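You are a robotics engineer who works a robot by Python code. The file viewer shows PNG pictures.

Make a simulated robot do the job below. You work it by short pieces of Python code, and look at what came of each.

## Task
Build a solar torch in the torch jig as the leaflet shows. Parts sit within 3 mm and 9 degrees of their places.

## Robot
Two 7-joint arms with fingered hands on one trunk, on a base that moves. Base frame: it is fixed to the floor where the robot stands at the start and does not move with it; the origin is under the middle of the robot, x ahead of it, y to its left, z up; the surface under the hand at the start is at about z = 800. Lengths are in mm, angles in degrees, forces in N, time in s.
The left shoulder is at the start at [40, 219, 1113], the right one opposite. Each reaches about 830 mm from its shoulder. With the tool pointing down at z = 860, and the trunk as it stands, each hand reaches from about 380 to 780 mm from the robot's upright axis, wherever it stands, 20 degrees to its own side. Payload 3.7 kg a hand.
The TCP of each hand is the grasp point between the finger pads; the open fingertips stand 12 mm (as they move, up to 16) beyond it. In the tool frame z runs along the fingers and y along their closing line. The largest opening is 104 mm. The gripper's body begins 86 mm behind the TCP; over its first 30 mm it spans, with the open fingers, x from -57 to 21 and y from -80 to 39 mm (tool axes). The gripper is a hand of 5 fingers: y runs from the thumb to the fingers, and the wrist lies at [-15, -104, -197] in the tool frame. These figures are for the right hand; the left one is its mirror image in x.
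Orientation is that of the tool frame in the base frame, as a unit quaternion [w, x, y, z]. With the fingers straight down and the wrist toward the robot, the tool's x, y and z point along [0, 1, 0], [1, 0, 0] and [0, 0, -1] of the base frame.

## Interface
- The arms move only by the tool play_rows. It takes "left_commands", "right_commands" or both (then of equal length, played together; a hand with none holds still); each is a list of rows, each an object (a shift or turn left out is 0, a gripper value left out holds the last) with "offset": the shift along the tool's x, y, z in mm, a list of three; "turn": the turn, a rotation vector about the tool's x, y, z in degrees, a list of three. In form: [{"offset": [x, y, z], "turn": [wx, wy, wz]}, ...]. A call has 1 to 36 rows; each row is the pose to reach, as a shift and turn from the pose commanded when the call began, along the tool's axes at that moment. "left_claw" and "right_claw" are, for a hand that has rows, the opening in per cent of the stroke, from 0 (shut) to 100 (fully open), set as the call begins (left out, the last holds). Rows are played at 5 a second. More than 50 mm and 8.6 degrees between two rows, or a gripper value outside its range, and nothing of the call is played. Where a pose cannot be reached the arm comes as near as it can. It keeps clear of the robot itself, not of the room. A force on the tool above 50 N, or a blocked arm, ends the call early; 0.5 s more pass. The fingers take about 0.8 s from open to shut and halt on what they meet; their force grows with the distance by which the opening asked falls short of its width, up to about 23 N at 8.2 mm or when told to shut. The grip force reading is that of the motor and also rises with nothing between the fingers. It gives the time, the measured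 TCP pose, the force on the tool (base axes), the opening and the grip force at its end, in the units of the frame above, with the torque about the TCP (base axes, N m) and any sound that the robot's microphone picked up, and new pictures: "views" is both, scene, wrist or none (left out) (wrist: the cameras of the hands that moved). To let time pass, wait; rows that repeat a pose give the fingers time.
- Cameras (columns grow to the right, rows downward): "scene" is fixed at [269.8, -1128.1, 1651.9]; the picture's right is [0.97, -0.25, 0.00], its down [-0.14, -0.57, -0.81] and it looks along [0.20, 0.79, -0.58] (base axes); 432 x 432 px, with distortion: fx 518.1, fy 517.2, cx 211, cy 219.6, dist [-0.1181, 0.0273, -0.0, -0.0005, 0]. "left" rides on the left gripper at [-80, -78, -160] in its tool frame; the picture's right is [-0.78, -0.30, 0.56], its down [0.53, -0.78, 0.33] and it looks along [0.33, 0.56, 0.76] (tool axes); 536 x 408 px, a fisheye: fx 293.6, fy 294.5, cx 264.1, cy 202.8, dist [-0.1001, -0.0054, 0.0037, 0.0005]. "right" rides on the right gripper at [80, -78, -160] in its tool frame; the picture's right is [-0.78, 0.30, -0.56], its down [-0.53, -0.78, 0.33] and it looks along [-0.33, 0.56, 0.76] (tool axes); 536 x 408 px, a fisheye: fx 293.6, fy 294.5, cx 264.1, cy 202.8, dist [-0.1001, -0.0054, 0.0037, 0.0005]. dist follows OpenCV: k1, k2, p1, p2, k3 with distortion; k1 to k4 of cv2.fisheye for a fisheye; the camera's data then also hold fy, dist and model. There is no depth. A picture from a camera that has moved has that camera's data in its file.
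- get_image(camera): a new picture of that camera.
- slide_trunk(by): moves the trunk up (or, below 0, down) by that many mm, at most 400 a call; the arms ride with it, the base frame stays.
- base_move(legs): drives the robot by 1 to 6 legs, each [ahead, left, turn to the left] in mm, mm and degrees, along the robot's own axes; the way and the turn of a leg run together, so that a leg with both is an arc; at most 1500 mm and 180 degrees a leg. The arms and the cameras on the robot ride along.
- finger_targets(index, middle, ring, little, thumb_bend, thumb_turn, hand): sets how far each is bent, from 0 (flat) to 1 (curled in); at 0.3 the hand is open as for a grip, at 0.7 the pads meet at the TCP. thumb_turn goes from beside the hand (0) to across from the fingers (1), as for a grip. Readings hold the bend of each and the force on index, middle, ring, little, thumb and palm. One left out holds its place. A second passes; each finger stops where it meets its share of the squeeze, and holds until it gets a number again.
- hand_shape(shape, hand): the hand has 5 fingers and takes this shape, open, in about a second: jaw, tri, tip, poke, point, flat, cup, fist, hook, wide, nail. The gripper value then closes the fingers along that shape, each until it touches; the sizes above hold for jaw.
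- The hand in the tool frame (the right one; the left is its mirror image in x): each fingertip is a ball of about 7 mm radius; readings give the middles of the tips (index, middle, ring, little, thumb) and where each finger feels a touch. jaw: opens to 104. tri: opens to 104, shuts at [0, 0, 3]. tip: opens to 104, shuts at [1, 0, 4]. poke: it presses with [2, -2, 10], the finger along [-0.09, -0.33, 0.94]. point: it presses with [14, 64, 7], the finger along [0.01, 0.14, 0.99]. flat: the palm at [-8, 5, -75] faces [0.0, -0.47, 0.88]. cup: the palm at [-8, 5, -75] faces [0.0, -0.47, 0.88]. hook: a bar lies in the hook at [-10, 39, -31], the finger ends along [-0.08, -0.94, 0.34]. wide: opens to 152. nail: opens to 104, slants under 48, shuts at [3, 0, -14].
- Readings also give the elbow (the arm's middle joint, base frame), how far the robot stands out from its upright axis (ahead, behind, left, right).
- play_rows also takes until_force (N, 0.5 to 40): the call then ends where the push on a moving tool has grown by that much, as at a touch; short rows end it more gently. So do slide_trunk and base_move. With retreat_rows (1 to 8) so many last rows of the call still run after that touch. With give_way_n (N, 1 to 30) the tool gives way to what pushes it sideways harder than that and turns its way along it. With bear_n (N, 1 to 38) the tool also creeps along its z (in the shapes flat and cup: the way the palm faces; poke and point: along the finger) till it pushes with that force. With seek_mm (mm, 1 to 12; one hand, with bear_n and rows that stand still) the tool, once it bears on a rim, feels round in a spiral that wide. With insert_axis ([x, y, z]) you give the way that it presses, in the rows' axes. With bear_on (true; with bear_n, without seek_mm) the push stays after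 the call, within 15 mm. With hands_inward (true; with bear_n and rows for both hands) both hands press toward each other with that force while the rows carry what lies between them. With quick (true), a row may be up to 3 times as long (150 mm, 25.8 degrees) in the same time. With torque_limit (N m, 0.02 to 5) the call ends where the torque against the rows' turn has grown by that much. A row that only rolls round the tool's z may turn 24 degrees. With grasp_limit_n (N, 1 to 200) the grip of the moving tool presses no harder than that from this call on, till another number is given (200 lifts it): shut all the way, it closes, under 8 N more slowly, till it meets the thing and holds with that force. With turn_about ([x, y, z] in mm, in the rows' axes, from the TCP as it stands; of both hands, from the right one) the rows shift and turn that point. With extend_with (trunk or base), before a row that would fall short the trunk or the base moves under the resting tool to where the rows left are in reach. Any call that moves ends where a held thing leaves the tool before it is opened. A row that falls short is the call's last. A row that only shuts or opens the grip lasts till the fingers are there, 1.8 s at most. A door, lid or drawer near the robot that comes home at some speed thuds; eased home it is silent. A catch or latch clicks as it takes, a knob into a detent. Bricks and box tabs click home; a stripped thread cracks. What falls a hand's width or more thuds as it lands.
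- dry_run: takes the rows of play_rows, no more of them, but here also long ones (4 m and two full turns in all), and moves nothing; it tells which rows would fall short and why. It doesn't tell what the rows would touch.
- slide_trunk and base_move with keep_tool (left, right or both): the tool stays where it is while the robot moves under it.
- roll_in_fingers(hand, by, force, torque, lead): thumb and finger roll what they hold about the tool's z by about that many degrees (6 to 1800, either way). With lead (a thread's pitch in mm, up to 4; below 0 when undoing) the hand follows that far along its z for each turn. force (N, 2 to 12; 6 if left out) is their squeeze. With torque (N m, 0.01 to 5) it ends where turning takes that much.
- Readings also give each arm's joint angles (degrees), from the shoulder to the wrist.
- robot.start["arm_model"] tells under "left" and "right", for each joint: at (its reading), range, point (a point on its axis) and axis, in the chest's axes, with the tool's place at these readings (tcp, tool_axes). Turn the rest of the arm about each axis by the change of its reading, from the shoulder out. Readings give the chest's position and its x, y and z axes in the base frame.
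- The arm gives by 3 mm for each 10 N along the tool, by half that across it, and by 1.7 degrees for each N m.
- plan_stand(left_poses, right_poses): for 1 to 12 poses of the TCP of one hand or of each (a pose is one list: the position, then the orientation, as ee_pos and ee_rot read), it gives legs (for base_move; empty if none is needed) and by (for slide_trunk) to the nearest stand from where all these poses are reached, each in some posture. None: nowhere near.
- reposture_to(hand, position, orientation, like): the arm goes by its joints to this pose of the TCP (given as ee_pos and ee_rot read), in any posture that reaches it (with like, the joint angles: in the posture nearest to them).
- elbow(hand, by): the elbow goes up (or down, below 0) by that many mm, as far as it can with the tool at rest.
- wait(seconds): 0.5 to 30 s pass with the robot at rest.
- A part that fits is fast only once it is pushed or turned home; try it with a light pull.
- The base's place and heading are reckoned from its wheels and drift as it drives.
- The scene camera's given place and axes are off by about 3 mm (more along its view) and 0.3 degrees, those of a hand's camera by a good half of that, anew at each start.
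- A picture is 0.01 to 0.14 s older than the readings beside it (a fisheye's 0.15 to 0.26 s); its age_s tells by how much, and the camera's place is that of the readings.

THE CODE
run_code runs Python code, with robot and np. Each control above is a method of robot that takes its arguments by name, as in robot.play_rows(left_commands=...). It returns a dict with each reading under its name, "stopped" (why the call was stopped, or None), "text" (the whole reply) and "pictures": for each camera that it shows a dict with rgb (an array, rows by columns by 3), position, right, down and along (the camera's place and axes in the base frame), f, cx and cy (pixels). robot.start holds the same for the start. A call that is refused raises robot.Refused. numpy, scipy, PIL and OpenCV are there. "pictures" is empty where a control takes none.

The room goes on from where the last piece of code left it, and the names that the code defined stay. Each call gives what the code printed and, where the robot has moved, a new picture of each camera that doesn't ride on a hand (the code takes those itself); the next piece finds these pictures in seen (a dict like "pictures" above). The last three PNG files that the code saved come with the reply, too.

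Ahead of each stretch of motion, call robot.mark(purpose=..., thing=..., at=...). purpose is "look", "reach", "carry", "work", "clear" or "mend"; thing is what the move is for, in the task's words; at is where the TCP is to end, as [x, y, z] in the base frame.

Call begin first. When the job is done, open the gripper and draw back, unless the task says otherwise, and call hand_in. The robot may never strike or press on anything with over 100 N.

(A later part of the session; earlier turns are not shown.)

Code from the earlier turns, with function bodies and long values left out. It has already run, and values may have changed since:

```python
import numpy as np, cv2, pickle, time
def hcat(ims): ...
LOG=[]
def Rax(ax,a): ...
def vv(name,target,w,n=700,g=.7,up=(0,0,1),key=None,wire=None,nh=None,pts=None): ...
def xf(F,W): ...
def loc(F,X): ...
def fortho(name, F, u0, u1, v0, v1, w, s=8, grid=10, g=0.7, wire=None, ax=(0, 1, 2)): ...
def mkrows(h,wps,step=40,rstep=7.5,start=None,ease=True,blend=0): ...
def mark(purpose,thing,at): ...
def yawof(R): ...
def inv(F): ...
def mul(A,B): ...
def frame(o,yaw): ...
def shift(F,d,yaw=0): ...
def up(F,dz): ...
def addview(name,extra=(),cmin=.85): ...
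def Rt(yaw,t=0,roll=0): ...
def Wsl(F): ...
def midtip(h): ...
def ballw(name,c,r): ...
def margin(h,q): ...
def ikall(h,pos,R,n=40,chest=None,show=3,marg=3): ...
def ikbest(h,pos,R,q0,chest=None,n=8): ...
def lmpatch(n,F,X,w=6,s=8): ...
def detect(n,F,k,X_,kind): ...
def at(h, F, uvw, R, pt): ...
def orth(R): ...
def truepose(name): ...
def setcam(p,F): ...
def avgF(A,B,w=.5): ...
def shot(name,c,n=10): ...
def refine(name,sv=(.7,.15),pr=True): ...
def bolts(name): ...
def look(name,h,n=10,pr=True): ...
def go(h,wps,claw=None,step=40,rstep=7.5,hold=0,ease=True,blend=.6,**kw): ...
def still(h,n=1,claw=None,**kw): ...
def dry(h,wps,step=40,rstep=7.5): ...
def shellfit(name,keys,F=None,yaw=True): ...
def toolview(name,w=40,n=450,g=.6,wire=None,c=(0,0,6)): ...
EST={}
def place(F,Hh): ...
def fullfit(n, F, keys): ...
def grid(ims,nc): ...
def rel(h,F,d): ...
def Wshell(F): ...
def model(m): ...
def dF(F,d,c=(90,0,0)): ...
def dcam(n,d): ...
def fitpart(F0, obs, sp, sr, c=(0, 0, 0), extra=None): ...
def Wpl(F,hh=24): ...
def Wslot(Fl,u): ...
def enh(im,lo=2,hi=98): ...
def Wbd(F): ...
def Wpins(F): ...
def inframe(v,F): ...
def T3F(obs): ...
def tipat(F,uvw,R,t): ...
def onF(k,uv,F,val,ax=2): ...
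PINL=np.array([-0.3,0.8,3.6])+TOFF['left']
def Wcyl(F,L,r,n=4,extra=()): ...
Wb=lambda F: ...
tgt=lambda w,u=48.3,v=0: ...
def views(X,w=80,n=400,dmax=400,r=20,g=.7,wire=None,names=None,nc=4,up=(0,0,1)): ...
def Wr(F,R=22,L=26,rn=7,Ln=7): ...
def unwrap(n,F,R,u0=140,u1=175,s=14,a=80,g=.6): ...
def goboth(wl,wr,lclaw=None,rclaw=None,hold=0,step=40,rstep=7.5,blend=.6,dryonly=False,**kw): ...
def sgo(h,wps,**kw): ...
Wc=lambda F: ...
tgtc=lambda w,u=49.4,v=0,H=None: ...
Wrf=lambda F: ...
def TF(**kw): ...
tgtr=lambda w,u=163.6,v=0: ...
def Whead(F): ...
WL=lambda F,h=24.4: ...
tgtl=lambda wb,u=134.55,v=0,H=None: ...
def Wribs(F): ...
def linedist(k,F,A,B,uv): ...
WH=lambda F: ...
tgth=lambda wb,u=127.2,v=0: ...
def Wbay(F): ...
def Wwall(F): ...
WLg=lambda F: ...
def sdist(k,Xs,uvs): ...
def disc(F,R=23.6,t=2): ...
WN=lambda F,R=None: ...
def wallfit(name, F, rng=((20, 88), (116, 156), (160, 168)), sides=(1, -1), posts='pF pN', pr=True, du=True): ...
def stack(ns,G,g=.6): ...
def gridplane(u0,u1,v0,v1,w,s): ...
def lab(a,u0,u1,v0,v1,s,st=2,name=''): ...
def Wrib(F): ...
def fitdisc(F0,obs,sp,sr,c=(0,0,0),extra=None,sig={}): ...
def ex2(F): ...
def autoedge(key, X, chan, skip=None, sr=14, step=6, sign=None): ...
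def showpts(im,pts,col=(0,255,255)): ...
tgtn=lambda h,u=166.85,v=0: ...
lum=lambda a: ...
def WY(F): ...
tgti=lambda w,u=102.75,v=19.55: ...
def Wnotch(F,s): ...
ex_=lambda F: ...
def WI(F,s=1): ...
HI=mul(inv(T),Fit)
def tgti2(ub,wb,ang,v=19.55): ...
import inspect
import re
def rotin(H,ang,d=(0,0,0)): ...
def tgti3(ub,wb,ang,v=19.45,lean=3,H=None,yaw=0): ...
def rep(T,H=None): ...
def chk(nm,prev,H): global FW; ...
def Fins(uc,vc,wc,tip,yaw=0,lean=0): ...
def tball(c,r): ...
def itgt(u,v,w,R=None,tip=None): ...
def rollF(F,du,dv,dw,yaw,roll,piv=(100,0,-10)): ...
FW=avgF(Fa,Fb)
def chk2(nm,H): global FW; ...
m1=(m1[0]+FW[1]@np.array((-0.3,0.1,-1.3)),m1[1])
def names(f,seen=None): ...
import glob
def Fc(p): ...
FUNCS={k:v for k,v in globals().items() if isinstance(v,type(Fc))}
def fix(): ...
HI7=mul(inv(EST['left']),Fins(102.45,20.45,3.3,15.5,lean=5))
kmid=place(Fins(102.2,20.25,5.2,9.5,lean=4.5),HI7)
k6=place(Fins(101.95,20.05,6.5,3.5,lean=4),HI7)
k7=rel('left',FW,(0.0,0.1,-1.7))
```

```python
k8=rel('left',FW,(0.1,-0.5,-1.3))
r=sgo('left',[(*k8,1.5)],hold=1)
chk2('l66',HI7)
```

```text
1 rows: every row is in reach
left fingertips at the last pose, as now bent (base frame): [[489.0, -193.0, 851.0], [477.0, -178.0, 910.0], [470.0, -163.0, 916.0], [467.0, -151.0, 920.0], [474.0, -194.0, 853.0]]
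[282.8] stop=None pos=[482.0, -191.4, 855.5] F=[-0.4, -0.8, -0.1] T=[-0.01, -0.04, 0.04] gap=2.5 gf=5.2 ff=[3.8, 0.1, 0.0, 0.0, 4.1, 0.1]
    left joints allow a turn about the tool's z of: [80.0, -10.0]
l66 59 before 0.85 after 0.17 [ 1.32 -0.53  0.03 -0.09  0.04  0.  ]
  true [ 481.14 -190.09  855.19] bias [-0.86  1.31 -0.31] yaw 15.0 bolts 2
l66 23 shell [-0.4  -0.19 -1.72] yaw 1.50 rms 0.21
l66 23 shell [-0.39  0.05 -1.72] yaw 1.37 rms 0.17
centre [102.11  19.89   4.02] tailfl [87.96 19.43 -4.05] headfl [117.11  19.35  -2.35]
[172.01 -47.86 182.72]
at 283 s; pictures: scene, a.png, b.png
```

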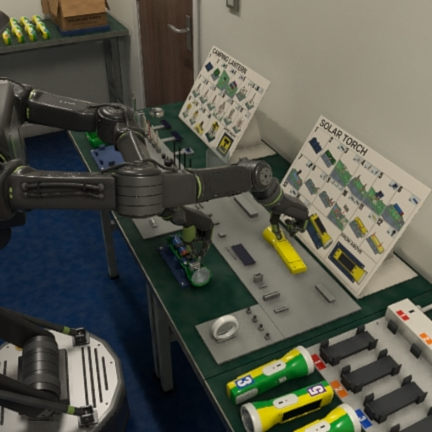

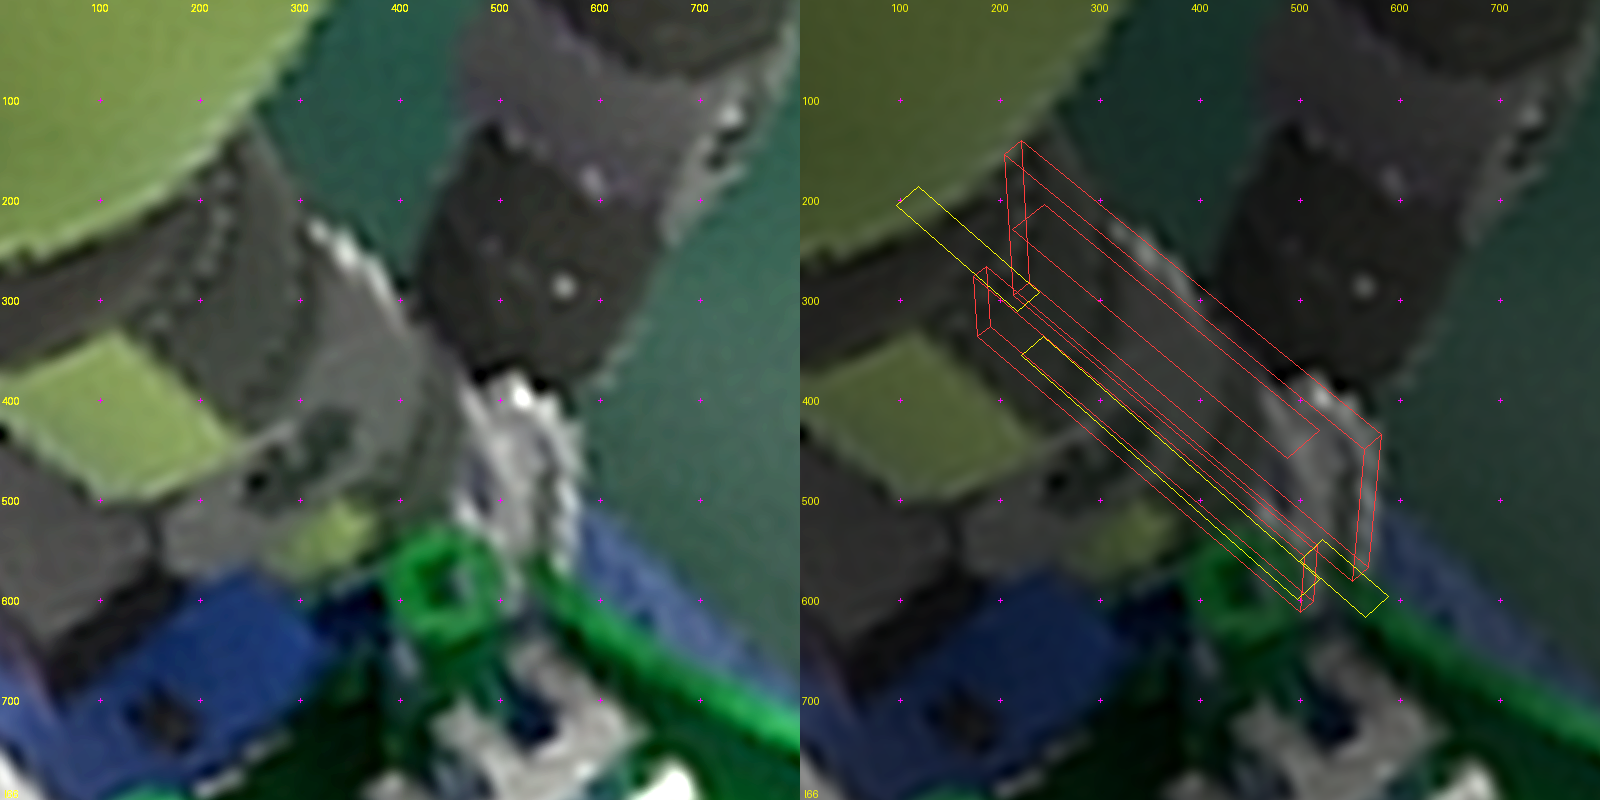

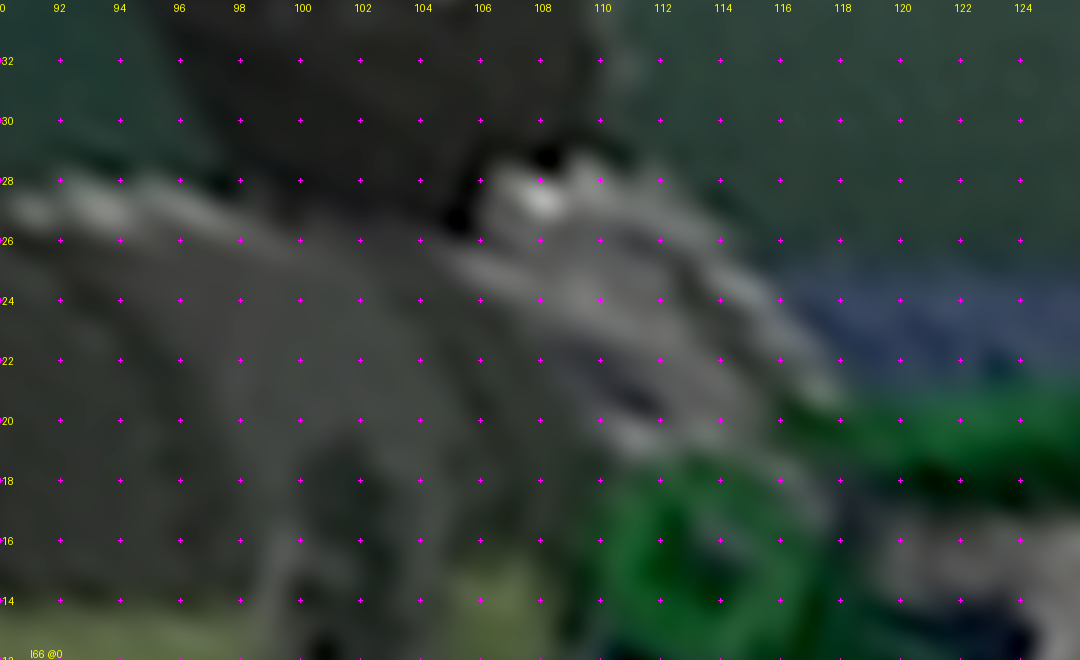

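```python
mark('clear','far side insert',list(map(float,rel('left',FW,(0,0,25))[0])))
k9=rel('left',FW,(0.2,0.6,0.0))
r=sgo('left',[(*k9,1.5)],claw=7,hold=1)
k10=rel('left',FW,(0.0,-0.4,6)); k11=rel('left',FW,(-14,-3,26))
r=sgo('left',[(*k10,4),(*k11,12)],hold=1)
look('l67','left')
Fa=wallfit('l67',FW,rng=((120,156),(160,168)),sides=(1,-1)); Fb=wallfit('l67',FW,rng=((20,88),(116,156),(160,168)),sides=(-1,)); FW=avgF(Fa,Fb)
X=xf(FW,(104,17,0))
hcat([enh(vv('l67',X,50,800,0.9),1,99.8),vv('l67',X,50,800,0.9,wire=WI(Fins(102.5,19.55,0,0),1)+Wnotch(FW,1))]).save('a.png')
```

```text
1 rows: every row is in reach
left fingertips at the last pose, as now bent (base frame): [[490.0, -193.0, 851.0], [477.0, -178.0, 910.0], [470.0, -163.0, 916.0], [467.0, -151.0, 920.0], [475.0, -194.0, 853.0]]
[283.9] stop=None pos=[482.3, -191.2, 855.3] F=[0.3, -0.2, 0.1] T=[-0.03, -0.01, -0.01] gap=6.8 gf=0.0 ff=[0.1, 0.1, 0.0, 0.0, 0.4, 0.0]
    left joints allow a turn about the tool's z of: [80.0, -10.0]
5 rows: every row is in reach
left fingertips at the last pose, as now bent (base frame): [[485.0, -179.0, 877.0], [472.0, -165.0, 936.0], [465.0, -150.0, 941.0], [461.0, -138.0, 946.0], [467.0, -182.0, 879.0]]
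[285.6] stop=None pos=[477.0, -178.4, 881.7] F=[-0.3, -0.3, -0.6] T=[-0.03, 0.02, 0.0] gap=9.8 gf=0.0 ff=[0.0, 0.0, 0.0, 0.0, 0.1, 0.1]
    left joints allow a turn about the tool's z of: [80.0, -20.0]
l67 58 before 0.37 after 0.19 [ 0.39 -1.16  0.37 -0.04  0.03  0.03]
  true [ 475.46 -178.26  880.78] bias [-1.54  0.14 -0.92] yaw 15.1 bolts 2
l67 28 shell [-0.29 -0.39 -1.72] yaw 0.96 rms 0.18
l67 21 shell [-0.29 -0.25 -1.72] yaw 0.90 rms 0.14
at 286 s; pictures: scene, a.png
```

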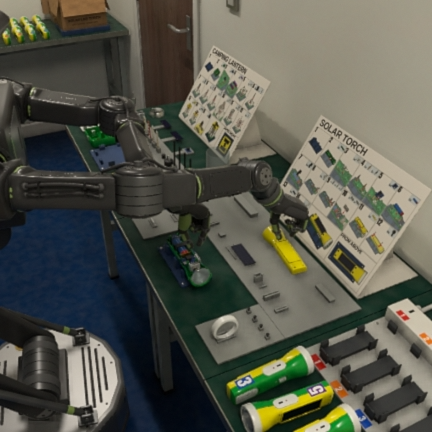

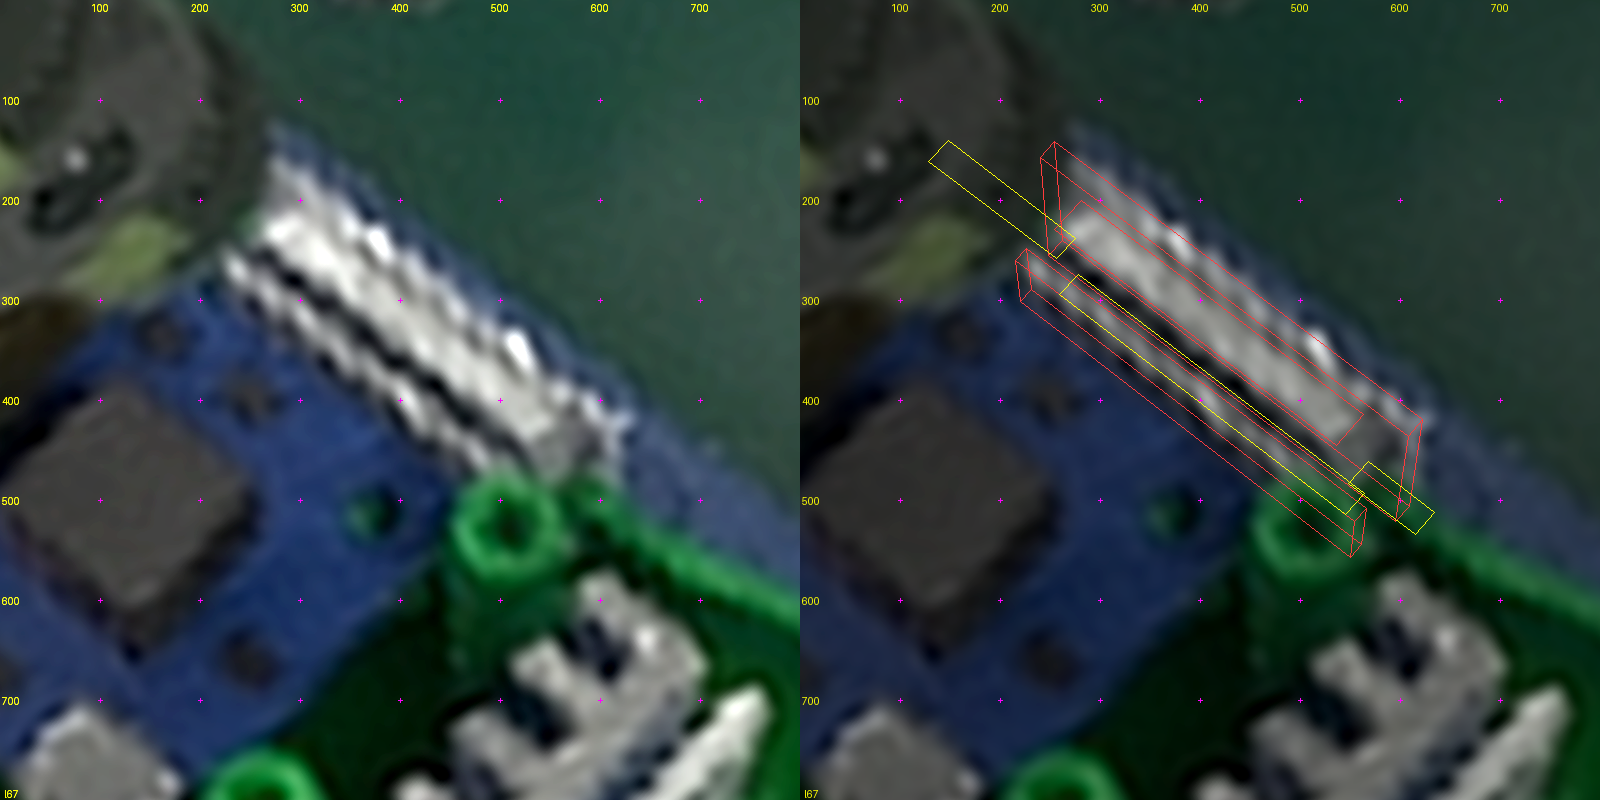

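```python
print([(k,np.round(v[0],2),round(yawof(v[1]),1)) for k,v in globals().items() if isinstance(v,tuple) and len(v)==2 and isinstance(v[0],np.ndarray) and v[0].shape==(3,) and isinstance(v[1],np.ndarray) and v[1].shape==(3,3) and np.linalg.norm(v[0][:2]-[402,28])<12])
FN=frame((402,28,813.95),-79.7)
views(FN[0],40,450,400,names=['l19','l11','r31','r32'],wire=WI(FN,-1),nc=4).save('a.png')
```

```text
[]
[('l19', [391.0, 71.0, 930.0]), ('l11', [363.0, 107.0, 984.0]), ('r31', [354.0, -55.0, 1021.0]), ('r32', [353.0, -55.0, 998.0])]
at 286 s; pictures: a.png
```

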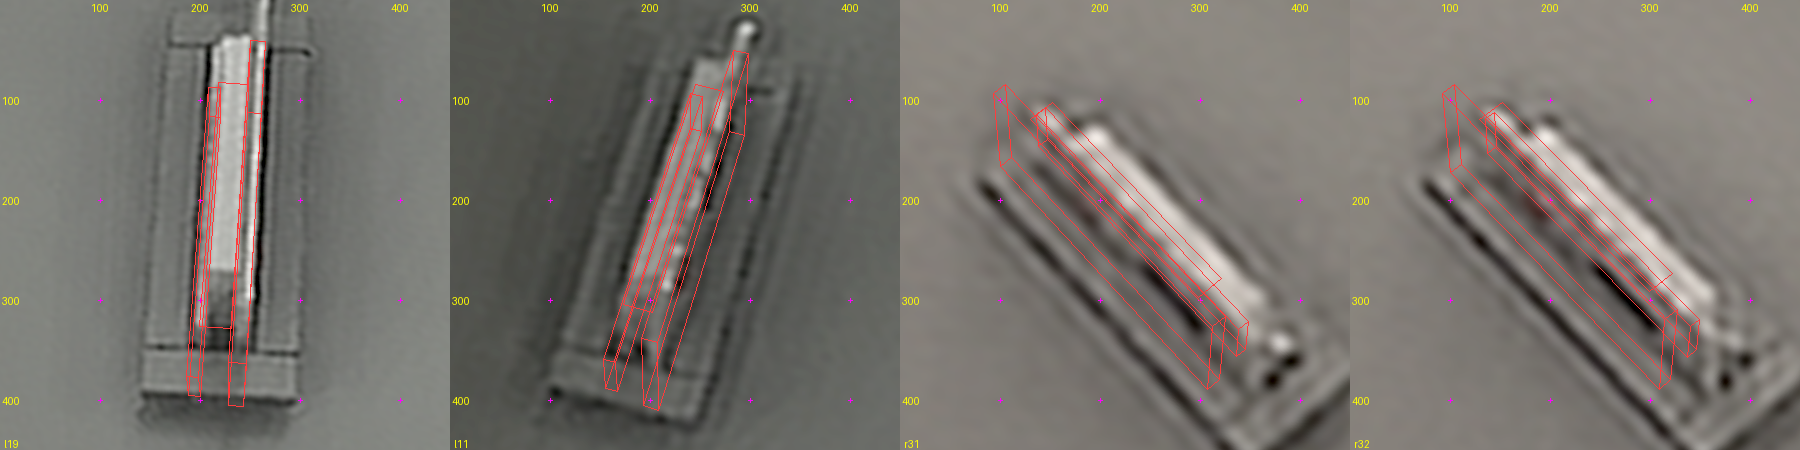

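```python
src={}
for f in sorted(glob.glob('lib*.py')):
    s=open(f).read()
    for m in re.finditer(r'^def (\w+)\(.*?(?=^\S)',s+'\nX',re.S|re.M): src[m.group(1)]=m.group(0)
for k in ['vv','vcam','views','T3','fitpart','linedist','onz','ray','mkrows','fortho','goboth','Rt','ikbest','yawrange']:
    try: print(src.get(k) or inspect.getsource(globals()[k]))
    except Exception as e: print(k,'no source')
```

```text
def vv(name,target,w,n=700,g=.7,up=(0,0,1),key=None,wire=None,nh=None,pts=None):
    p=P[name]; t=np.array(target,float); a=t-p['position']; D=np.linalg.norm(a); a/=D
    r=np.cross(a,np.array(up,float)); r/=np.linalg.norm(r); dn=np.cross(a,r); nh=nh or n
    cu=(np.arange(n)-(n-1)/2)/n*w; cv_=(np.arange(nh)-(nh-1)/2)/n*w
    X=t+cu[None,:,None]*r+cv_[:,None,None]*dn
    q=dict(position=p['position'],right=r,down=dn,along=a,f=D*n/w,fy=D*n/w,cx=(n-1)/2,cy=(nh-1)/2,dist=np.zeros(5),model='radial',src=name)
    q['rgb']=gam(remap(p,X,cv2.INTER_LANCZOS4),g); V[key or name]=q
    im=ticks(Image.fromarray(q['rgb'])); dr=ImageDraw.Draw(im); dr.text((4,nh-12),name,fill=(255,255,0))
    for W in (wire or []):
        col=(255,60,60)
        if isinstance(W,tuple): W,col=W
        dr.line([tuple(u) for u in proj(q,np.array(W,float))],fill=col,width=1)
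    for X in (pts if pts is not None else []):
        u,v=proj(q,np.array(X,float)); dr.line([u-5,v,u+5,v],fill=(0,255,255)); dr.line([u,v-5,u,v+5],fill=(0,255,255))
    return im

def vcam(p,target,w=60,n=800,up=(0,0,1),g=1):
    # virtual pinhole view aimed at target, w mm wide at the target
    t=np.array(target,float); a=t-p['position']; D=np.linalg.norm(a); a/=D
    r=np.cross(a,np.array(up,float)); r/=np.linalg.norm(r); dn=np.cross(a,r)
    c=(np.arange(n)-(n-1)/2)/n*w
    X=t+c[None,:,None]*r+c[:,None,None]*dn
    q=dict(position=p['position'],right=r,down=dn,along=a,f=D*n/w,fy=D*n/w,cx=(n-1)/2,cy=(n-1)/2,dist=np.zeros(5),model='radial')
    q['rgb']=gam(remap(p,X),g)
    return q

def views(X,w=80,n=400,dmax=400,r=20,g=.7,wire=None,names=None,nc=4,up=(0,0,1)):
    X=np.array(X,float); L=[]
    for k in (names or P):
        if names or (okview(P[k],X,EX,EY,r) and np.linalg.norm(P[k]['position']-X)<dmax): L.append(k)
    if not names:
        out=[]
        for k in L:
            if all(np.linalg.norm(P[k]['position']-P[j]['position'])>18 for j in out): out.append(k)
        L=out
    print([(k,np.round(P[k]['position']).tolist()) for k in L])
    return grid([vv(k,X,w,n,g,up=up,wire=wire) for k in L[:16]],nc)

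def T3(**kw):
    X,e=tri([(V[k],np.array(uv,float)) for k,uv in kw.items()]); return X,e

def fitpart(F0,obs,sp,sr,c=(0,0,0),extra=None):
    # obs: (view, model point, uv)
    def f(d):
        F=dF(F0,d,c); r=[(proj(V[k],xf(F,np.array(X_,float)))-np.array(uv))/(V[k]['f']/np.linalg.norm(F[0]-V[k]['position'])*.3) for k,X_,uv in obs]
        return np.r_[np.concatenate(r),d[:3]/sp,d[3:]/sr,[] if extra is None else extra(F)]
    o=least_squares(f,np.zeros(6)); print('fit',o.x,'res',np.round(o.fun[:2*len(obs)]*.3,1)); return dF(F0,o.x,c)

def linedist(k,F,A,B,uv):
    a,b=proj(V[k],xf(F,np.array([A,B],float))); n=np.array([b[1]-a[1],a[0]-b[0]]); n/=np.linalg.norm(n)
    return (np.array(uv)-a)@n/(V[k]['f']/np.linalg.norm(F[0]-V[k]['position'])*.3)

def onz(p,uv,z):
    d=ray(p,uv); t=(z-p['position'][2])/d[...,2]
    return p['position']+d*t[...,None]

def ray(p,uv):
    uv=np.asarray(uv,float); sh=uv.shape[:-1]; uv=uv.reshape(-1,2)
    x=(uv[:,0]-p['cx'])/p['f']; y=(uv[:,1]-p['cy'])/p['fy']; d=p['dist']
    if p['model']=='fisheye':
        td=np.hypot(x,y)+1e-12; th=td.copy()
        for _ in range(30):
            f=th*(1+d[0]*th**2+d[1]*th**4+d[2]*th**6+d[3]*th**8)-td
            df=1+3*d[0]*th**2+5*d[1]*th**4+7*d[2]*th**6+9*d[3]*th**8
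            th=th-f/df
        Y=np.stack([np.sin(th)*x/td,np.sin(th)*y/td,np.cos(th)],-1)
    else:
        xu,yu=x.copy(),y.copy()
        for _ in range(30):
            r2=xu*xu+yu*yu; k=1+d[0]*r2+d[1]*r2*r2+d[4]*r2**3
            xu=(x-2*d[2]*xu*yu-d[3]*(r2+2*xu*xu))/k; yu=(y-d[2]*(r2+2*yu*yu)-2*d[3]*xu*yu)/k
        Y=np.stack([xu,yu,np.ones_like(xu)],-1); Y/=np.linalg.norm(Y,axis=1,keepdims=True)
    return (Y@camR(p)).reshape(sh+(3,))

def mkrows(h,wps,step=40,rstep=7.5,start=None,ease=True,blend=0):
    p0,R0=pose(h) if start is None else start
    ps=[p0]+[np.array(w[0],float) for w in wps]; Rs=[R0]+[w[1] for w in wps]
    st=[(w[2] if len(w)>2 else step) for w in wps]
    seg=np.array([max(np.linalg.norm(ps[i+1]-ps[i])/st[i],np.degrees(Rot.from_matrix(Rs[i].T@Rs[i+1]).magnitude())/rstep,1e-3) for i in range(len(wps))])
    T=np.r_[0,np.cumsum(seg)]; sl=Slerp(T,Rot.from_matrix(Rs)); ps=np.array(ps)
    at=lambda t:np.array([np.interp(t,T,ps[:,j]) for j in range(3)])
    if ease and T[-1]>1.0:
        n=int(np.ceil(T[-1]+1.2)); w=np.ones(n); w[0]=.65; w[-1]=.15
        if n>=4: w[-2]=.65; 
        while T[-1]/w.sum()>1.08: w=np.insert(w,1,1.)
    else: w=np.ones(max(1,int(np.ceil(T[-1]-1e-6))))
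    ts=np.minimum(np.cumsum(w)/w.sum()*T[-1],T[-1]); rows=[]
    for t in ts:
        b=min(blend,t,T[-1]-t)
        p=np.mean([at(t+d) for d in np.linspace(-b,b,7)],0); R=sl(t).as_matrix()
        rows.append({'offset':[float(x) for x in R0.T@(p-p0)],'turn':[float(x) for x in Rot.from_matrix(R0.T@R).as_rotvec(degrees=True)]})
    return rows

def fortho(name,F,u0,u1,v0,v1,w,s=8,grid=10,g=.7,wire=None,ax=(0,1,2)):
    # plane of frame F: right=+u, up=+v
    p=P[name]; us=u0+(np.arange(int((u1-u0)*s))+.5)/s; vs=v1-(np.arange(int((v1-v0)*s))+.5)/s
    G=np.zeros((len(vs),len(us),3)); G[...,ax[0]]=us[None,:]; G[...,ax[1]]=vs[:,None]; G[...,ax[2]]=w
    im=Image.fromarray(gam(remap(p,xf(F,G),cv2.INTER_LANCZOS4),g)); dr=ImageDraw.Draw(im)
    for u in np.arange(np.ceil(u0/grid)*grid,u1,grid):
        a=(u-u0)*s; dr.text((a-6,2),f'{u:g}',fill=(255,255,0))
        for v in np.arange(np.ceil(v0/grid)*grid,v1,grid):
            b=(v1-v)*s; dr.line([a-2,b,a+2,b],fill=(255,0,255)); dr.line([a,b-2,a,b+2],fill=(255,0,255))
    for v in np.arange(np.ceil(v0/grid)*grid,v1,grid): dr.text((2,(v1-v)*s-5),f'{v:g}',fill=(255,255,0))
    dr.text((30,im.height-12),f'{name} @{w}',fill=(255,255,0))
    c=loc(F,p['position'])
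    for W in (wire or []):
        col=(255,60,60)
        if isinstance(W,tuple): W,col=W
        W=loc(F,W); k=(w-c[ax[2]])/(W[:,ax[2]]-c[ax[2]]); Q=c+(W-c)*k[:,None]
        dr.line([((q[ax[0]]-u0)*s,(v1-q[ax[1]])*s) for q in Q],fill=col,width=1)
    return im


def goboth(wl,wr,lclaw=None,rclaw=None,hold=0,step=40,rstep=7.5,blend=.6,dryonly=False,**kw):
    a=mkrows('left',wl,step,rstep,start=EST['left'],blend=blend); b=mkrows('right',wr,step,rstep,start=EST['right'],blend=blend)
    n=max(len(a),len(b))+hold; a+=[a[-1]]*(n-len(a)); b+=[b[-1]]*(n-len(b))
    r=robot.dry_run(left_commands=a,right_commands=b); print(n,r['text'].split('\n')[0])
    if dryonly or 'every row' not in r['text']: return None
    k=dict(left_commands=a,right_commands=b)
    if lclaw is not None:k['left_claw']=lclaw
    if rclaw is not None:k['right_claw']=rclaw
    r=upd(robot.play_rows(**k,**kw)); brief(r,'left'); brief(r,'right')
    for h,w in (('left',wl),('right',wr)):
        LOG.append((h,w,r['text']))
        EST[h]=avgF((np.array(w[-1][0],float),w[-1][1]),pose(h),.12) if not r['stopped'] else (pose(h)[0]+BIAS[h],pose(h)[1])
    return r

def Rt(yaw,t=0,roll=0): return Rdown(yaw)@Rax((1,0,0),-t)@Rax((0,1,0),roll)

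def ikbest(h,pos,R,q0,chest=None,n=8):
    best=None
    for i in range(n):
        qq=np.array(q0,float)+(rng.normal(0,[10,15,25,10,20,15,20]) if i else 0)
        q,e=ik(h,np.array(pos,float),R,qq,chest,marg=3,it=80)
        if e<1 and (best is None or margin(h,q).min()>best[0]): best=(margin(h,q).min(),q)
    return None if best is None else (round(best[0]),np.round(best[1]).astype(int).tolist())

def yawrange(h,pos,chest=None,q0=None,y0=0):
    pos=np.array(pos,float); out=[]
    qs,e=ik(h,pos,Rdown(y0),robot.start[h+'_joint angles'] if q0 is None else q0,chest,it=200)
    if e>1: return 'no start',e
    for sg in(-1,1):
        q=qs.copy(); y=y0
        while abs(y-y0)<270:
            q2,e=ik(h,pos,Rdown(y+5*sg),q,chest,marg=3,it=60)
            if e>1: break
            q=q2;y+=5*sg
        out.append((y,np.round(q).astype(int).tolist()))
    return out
at 286 s; pictures: none, as the robot has not moved
```

```python
obs=[('l19',(11.0,0,5.5),(235,36)),('l19',(-11.0,0,5.5),(224,270)),('l19',(-14.3,-2,7.25),(250,300)),
('r32',(-11.0,0,5.5),(197,130)),('r32',(11,0,5.5),(358,303)),('r32',(-14.3,-2,7.25),(148,118)),
('l11',(14.3,-2,7.25),(297,25)),('l11',(11,0,5.5),(262,60)),('l11',(-11,0,5.5),(198,277))]
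FN=fitpart(frame((404,24,813.95),-80),obs,np.array([3,3,.3]),np.array([2,.3,3]))
print(FN[0],yawof(FN[1]))
views(FN[0],40,450,400,names=['l19','l11','r31','r32'],wire=WI(FN,-1),nc=4).save('a.png')
print('earlier in-hand R',np.round(HI[1],2), 'HI7', np.round(HI7[0],1), np.round(HI7[1],2))
```

```text
fit [-0.01 -0.55 -0.05  1.19  0.2   0.88] res [-0.7  0.6 -0.9  0.5 -1.3  0.7 -1.6  1.  -0.8  0.7 -1.1  0.2 -0.1 -1.   0.2 -0.9 -0.  -1.5]
[403.46  23.91 813.9 ] 10.87622328732516
[('l19', [391.0, 71.0, 930.0]), ('l11', [363.0, 107.0, 984.0]), ('r31', [354.0, -55.0, 1021.0]), ('r32', [353.0, -55.0, 998.0])]
earlier in-hand R [[-1.   -0.05  0.01]
 [-0.05  0.99  0.14]
 [-0.02  0.14 -0.99]] HI7 [ 2.2 -1.2  8.5] [[-1.   -0.06 -0.05]
 [-0.06  1.    0.04]
 [ 0.04  0.05 -1.  ]]
at 286 s; pictures: a.png
```

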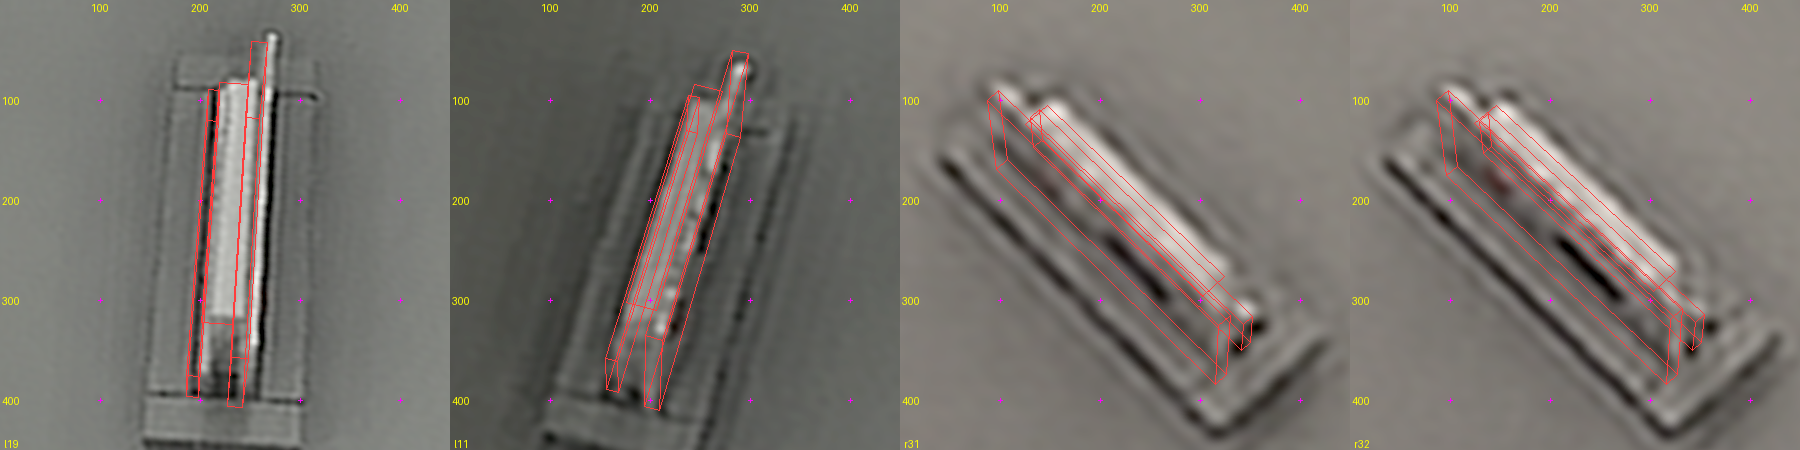

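```python
PL=np.array((-1.7,-0.65,4.5)); pinN=np.array((2.8,-0.7,3.9))
def inhand(roll,lean=6,yaw=-3):
    # rotation of the part in the tool frame
    Rrel=np.array([[-1,0,0],[0,1,0],[0,0,-1.]])@Rax((0,0,1),-yaw)@Rax((1,0,0),-lean)
    return Rrel@Rax((0,1,0),roll)
print(np.round(inhand(0,8),2))
Rr=inhand(8,5); HN=(PL-Rr@pinN,Rr)
pk=place(FN,HN); print(pk[0],yawof(pk[1]),np.round(pk[1],2))
pp=place(Fins(102.2,-19.55,4.0,3),HN); print(pp[0],yawof(pp[1]),np.round(pp[1],2))
up_=lambda T,d:(T[0]+np.array([0,0,d]),T[1])
q0=eval(re.findall('left_joint angles: (.*)',LOG[-1][2])[0])
r=dry('left',[(*up_(pk,45),40),(*pk,10),(*up_(pk,45),20),(*up_(pp,25),40),(*pp,10)])
```

```text
[[-1.    0.05  0.01]
 [ 0.05  0.99  0.14]
 [ 0.    0.14 -0.99]]
[403.05  23.28 822.06] 8.567602392157772 [[-0.13  0.98  0.13]
 [ 0.98  0.15 -0.11]
 [-0.13  0.11 -0.98]]
[ 439.96 -197.5   854.77] 9.228982532237834 [[-0.14  0.98  0.12]
 [ 0.97  0.16 -0.17]
 [-0.19  0.1  -0.98]]
22 rows: every row is in reach
left fingertips at the last pose, as now bent (base frame): [[452.0, -198.0, 853.0], [431.0, -183.0, 900.0], [424.0, -165.0, 905.0], [420.0, -154.0, 908.0], [431.0, -201.0, 851.0]]
at 286 s; pictures: scene
```

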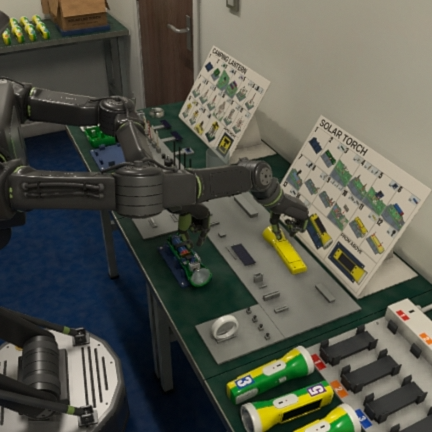

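```python
Rr=inhand(8,5,2); HN=(PL-Rr@pinN,Rr)
pk=place(FN,HN); pp=place(Fins(102.2,-19.55,4.0,3),HN); print(yawof(pk[1]),yawof(pp[1]))
r=dry('left',[(*up_(pk,45),40),(*pk,10),(*up_(pk,45),20),(*up_(pp,25),40),(*pp,10)])
mark('reach','near side insert',list(map(float,pk[0])))
r=sgo('left',[(pk[0]+[18,-45,58],pk[1],40),(*up_(pk,30),25),(*up_(pk,13),10)],claw=12,hold=1)
look('l68','left')
tips=np.array(eval(re.findall('left_fingertips: (.*)',LOG[-1][2])[0])); print(tips[0],tips[4])
hcat([enh(vv('l68',FN[0],44,800,0.9),1,99.8),vv('l68',FN[0],44,800,0.9,wire=WI(FN,-1))]).save('a.png')
```

```text
13.55062915154967 14.156012439818412
22 rows: every row is in reach
left fingertips at the last pose, as now bent (base frame): [[451.0, -197.0, 852.0], [430.0, -183.0, 900.0], [422.0, -166.0, 904.0], [417.0, -155.0, 908.0], [431.0, -201.0, 851.0]]
10 rows: every row is in reach
left fingertips at the last pose, as now bent (base frame): [[414.0, 23.0, 832.0], [393.0, 35.0, 881.0], [384.0, 51.0, 886.0], [379.0, 62.0, 890.0], [393.0, 20.0, 831.0]]
[288.0] stop=None pos=[403.5, 22.4, 833.9] F=[0.3, 0.1, -0.4] T=[0.02, -0.02, -0.02] gap=15.0 gf=0.0 ff=[0.0, 0.1, 0.0, 0.1, 0.1, 0.1]
    left joints allow a turn about the tool's z of: [110.0, -300.0]
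l68 16 before 0.61 after 0.17 [ 0.15  0.3  -0.41 -0.03 -0.03 -0.07]
  true [403.69  23.15 834.92] bias [0.19 0.75 1.02] yaw 13.6 bolts 2
[-1.1 12.5  4.4] [  0.5 -14.3   3.4]
at 288 s; pictures: scene, a.png
```

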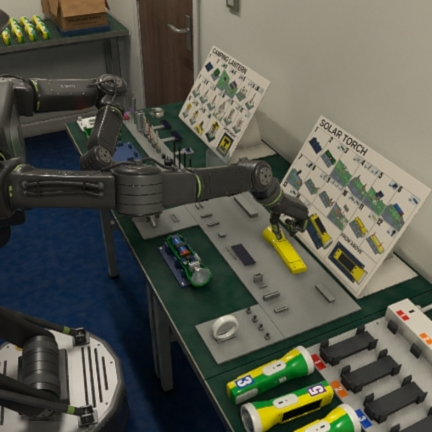

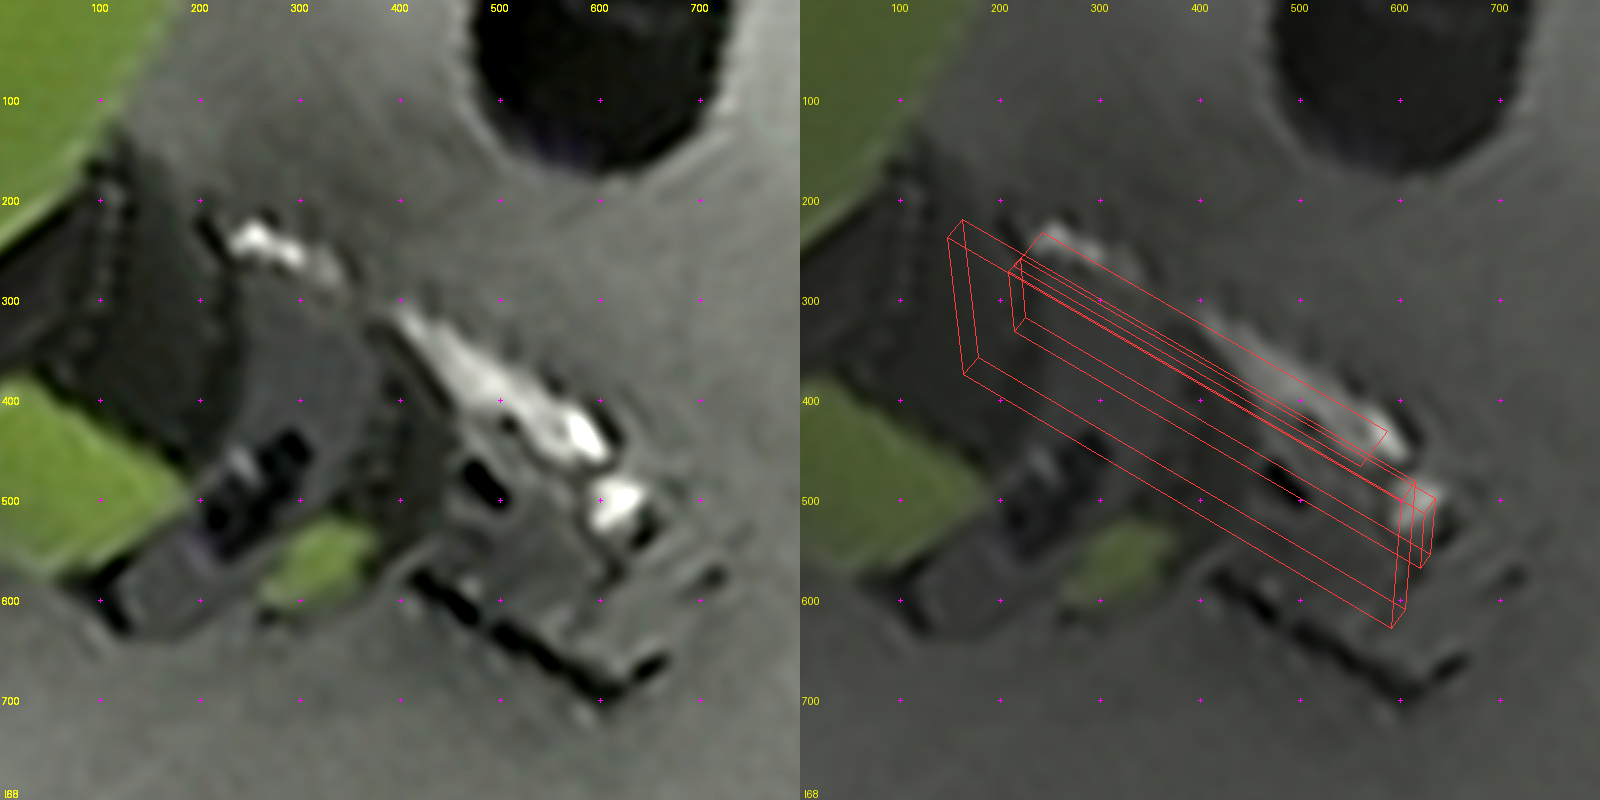

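```python
FN=fitpart(FN,[('l68',(-11,0,5.5),(243,240)),('l68',(11,0,5.5),(592,445)),('l68',(14.3,-2,7.25),(617,498))],np.array([2,2,.15]),np.array([1.5,.2,1.5]))
pk=place(FN,HN); print(pk[0])
r=sgo('left',[(*up_(pk,7),5),(*pk,4)],hold=0)
r=still('left',4,claw=0,grasp_limit_n=5)
look('l69','left')
Hm=mul(inv(EST['left']),FN); print(Hm[0],HN[0],loc(FN,xf(EST['left'],PL)))
hcat([enh(vv('l69',FN[0],44,800,0.9),1,99.8),vv('l69',FN[0],44,800,0.9,wire=WI(FN,-1))]).save('a.png')
```

```text
fit [ 0.65  0.63  0.02  0.46  0.04 -0.86] res [ 0.4  0.4 -0.4  0.1  0.  -0.5]
[403.56  22.77 822.06]
5 rows: every row is in reach
left fingertips at the last pose, as now bent (base frame): [[417.0, 24.0, 820.0], [392.0, 34.0, 867.0], [384.0, 51.0, 873.0], [379.0, 62.0, 877.0], [390.0, 19.0, 818.0]]
[289.2] stop=None pos=[403.5, 22.7, 822.1] F=[0.0, -1.1, 0.1] T=[0.03, 0.01, 0.02] gap=15.0 gf=0.0 ff=[0.1, 0.0, 0.0, 0.1, 0.0, 0.0]
    left joints allow a turn about the tool's z of: [110.0, -300.0]
[291.0] stop=None pos=[403.4, 22.8, 822.1] F=[0.5, 0.0, 0.9] T=[0.02, -0.02, -0.03] gap=3.5 gf=4.9 ff=[3.9, 0.0, 0.0, 0.0, 4.2, 0.0]
    left joints allow a turn about the tool's z of: [110.0, -300.0]
   tips [-1.6, 6.5, 3.8] [0.1, -7.9, 1.7] touch [[-1.6, 2.1, 3.3], None, None, None, [0.0, -2.1, 2.9]] meanF [-0.29, -0.08, -0.11]
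l69 15 before 0.30 after 0.22 [-0.03 -0.12 -0.02  0.02 -0.03 -0.08]
  true [402.81  22.52 822.36] bias [-0.59 -0.28  0.26] yaw 12.8 bolts 2
[1.76 0.62 8.38] [ 1.6  -0.14  8.02] [ 2.93 -1.48  4.23]
at 291 s; pictures: scene, a.png
```

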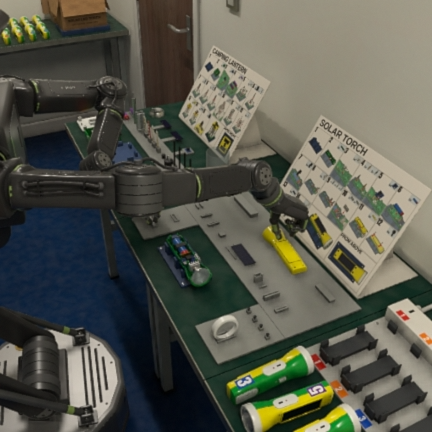

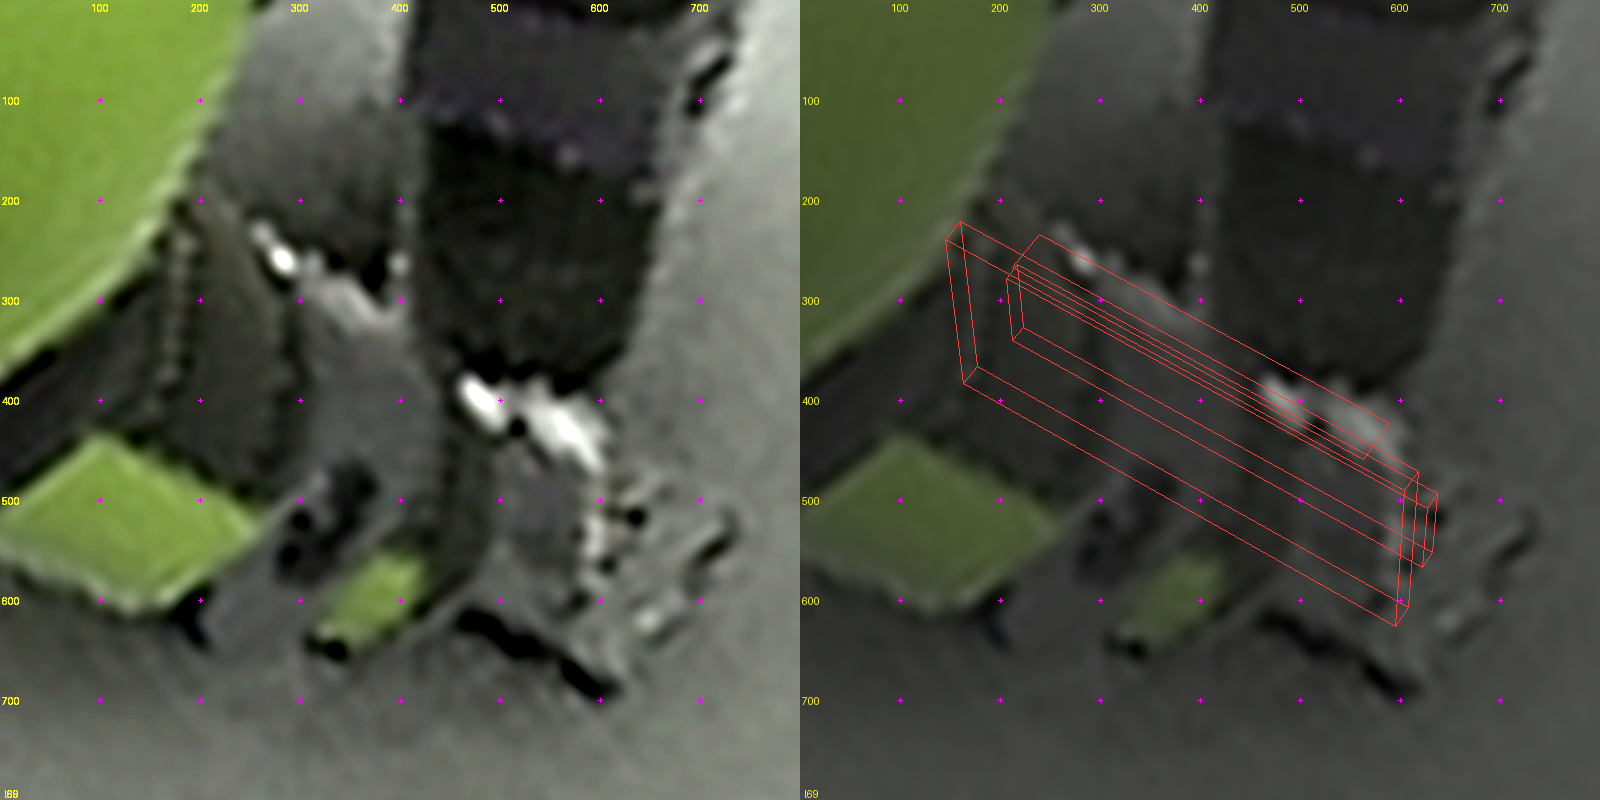

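```python
HN=mul(inv(EST['left']),FN)
hv=place(Fins(102.3,-19.55,12.5,3),HN)
mark('carry','near side insert',list(map(float,place(Fins(102.4,-19.55,4,3),HN)[0])))
p0=EST['left']
r=sgo('left',[(*up_(p0,10),6),(p0[0]+[3,-25,56],p0[1],28),(hv[0]+[-5,28,16],hv[1],40),(*up_(hv,5),14),(*hv,5)],hold=1)
look('l70','left')
Fa=wallfit('l70',FW,rng=((120,156),(160,168)),sides=(1,-1),posts='pF'); FW=Fa
Fi=mul(EST['left'],HN); print(loc(FW,Fi[0]))
X=xf(FW,(106,-19,8))
hcat([enh(vv('l70',X,50,800,0.9),1,99.8),vv('l70',X,50,800,0.9,wire=WI(Fi,-1)+Wnotch(FW,-1)+Wwall(FW)+Wshell(FW))]).save('a.png')
hcat([enh(toolview(k,30,750,0.9,c=(-3,-1,7)),1,99.8) for k in ('l69','l70')]).save('b.png')
```

```text
13 rows: every row is in reach
left fingertips at the last pose, as now bent (base frame): [[447.0, -198.0, 860.0], [427.0, -182.0, 915.0], [420.0, -165.0, 919.0], [416.0, -154.0, 922.0], [432.0, -201.0, 860.0]]
[294.2] stop=None pos=[440.0, -200.3, 863.4] F=[0.0, 0.4, -0.2] T=[-0.02, 0.01, 0.02] gap=3.4 gf=4.9 ff=[4.1, 0.0, 0.1, 0.1, 4.1, 0.0]
    left joints allow a turn about the tool's z of: [90.0, -20.0]
l70 70 before 0.31 after 0.14 [1.18 0.41 0.27 0.06 0.09 0.11]
  true [ 439.74 -197.78  862.69] bias [-0.26  2.52 -0.71] yaw 13.9 bolts 2
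l70 25 shell [-0.23  0.05 -1.72] yaw 1.15 rms 0.17
[102.22 -19.4   11.62]
at 294 s; pictures: scene, a.png, b.png
```

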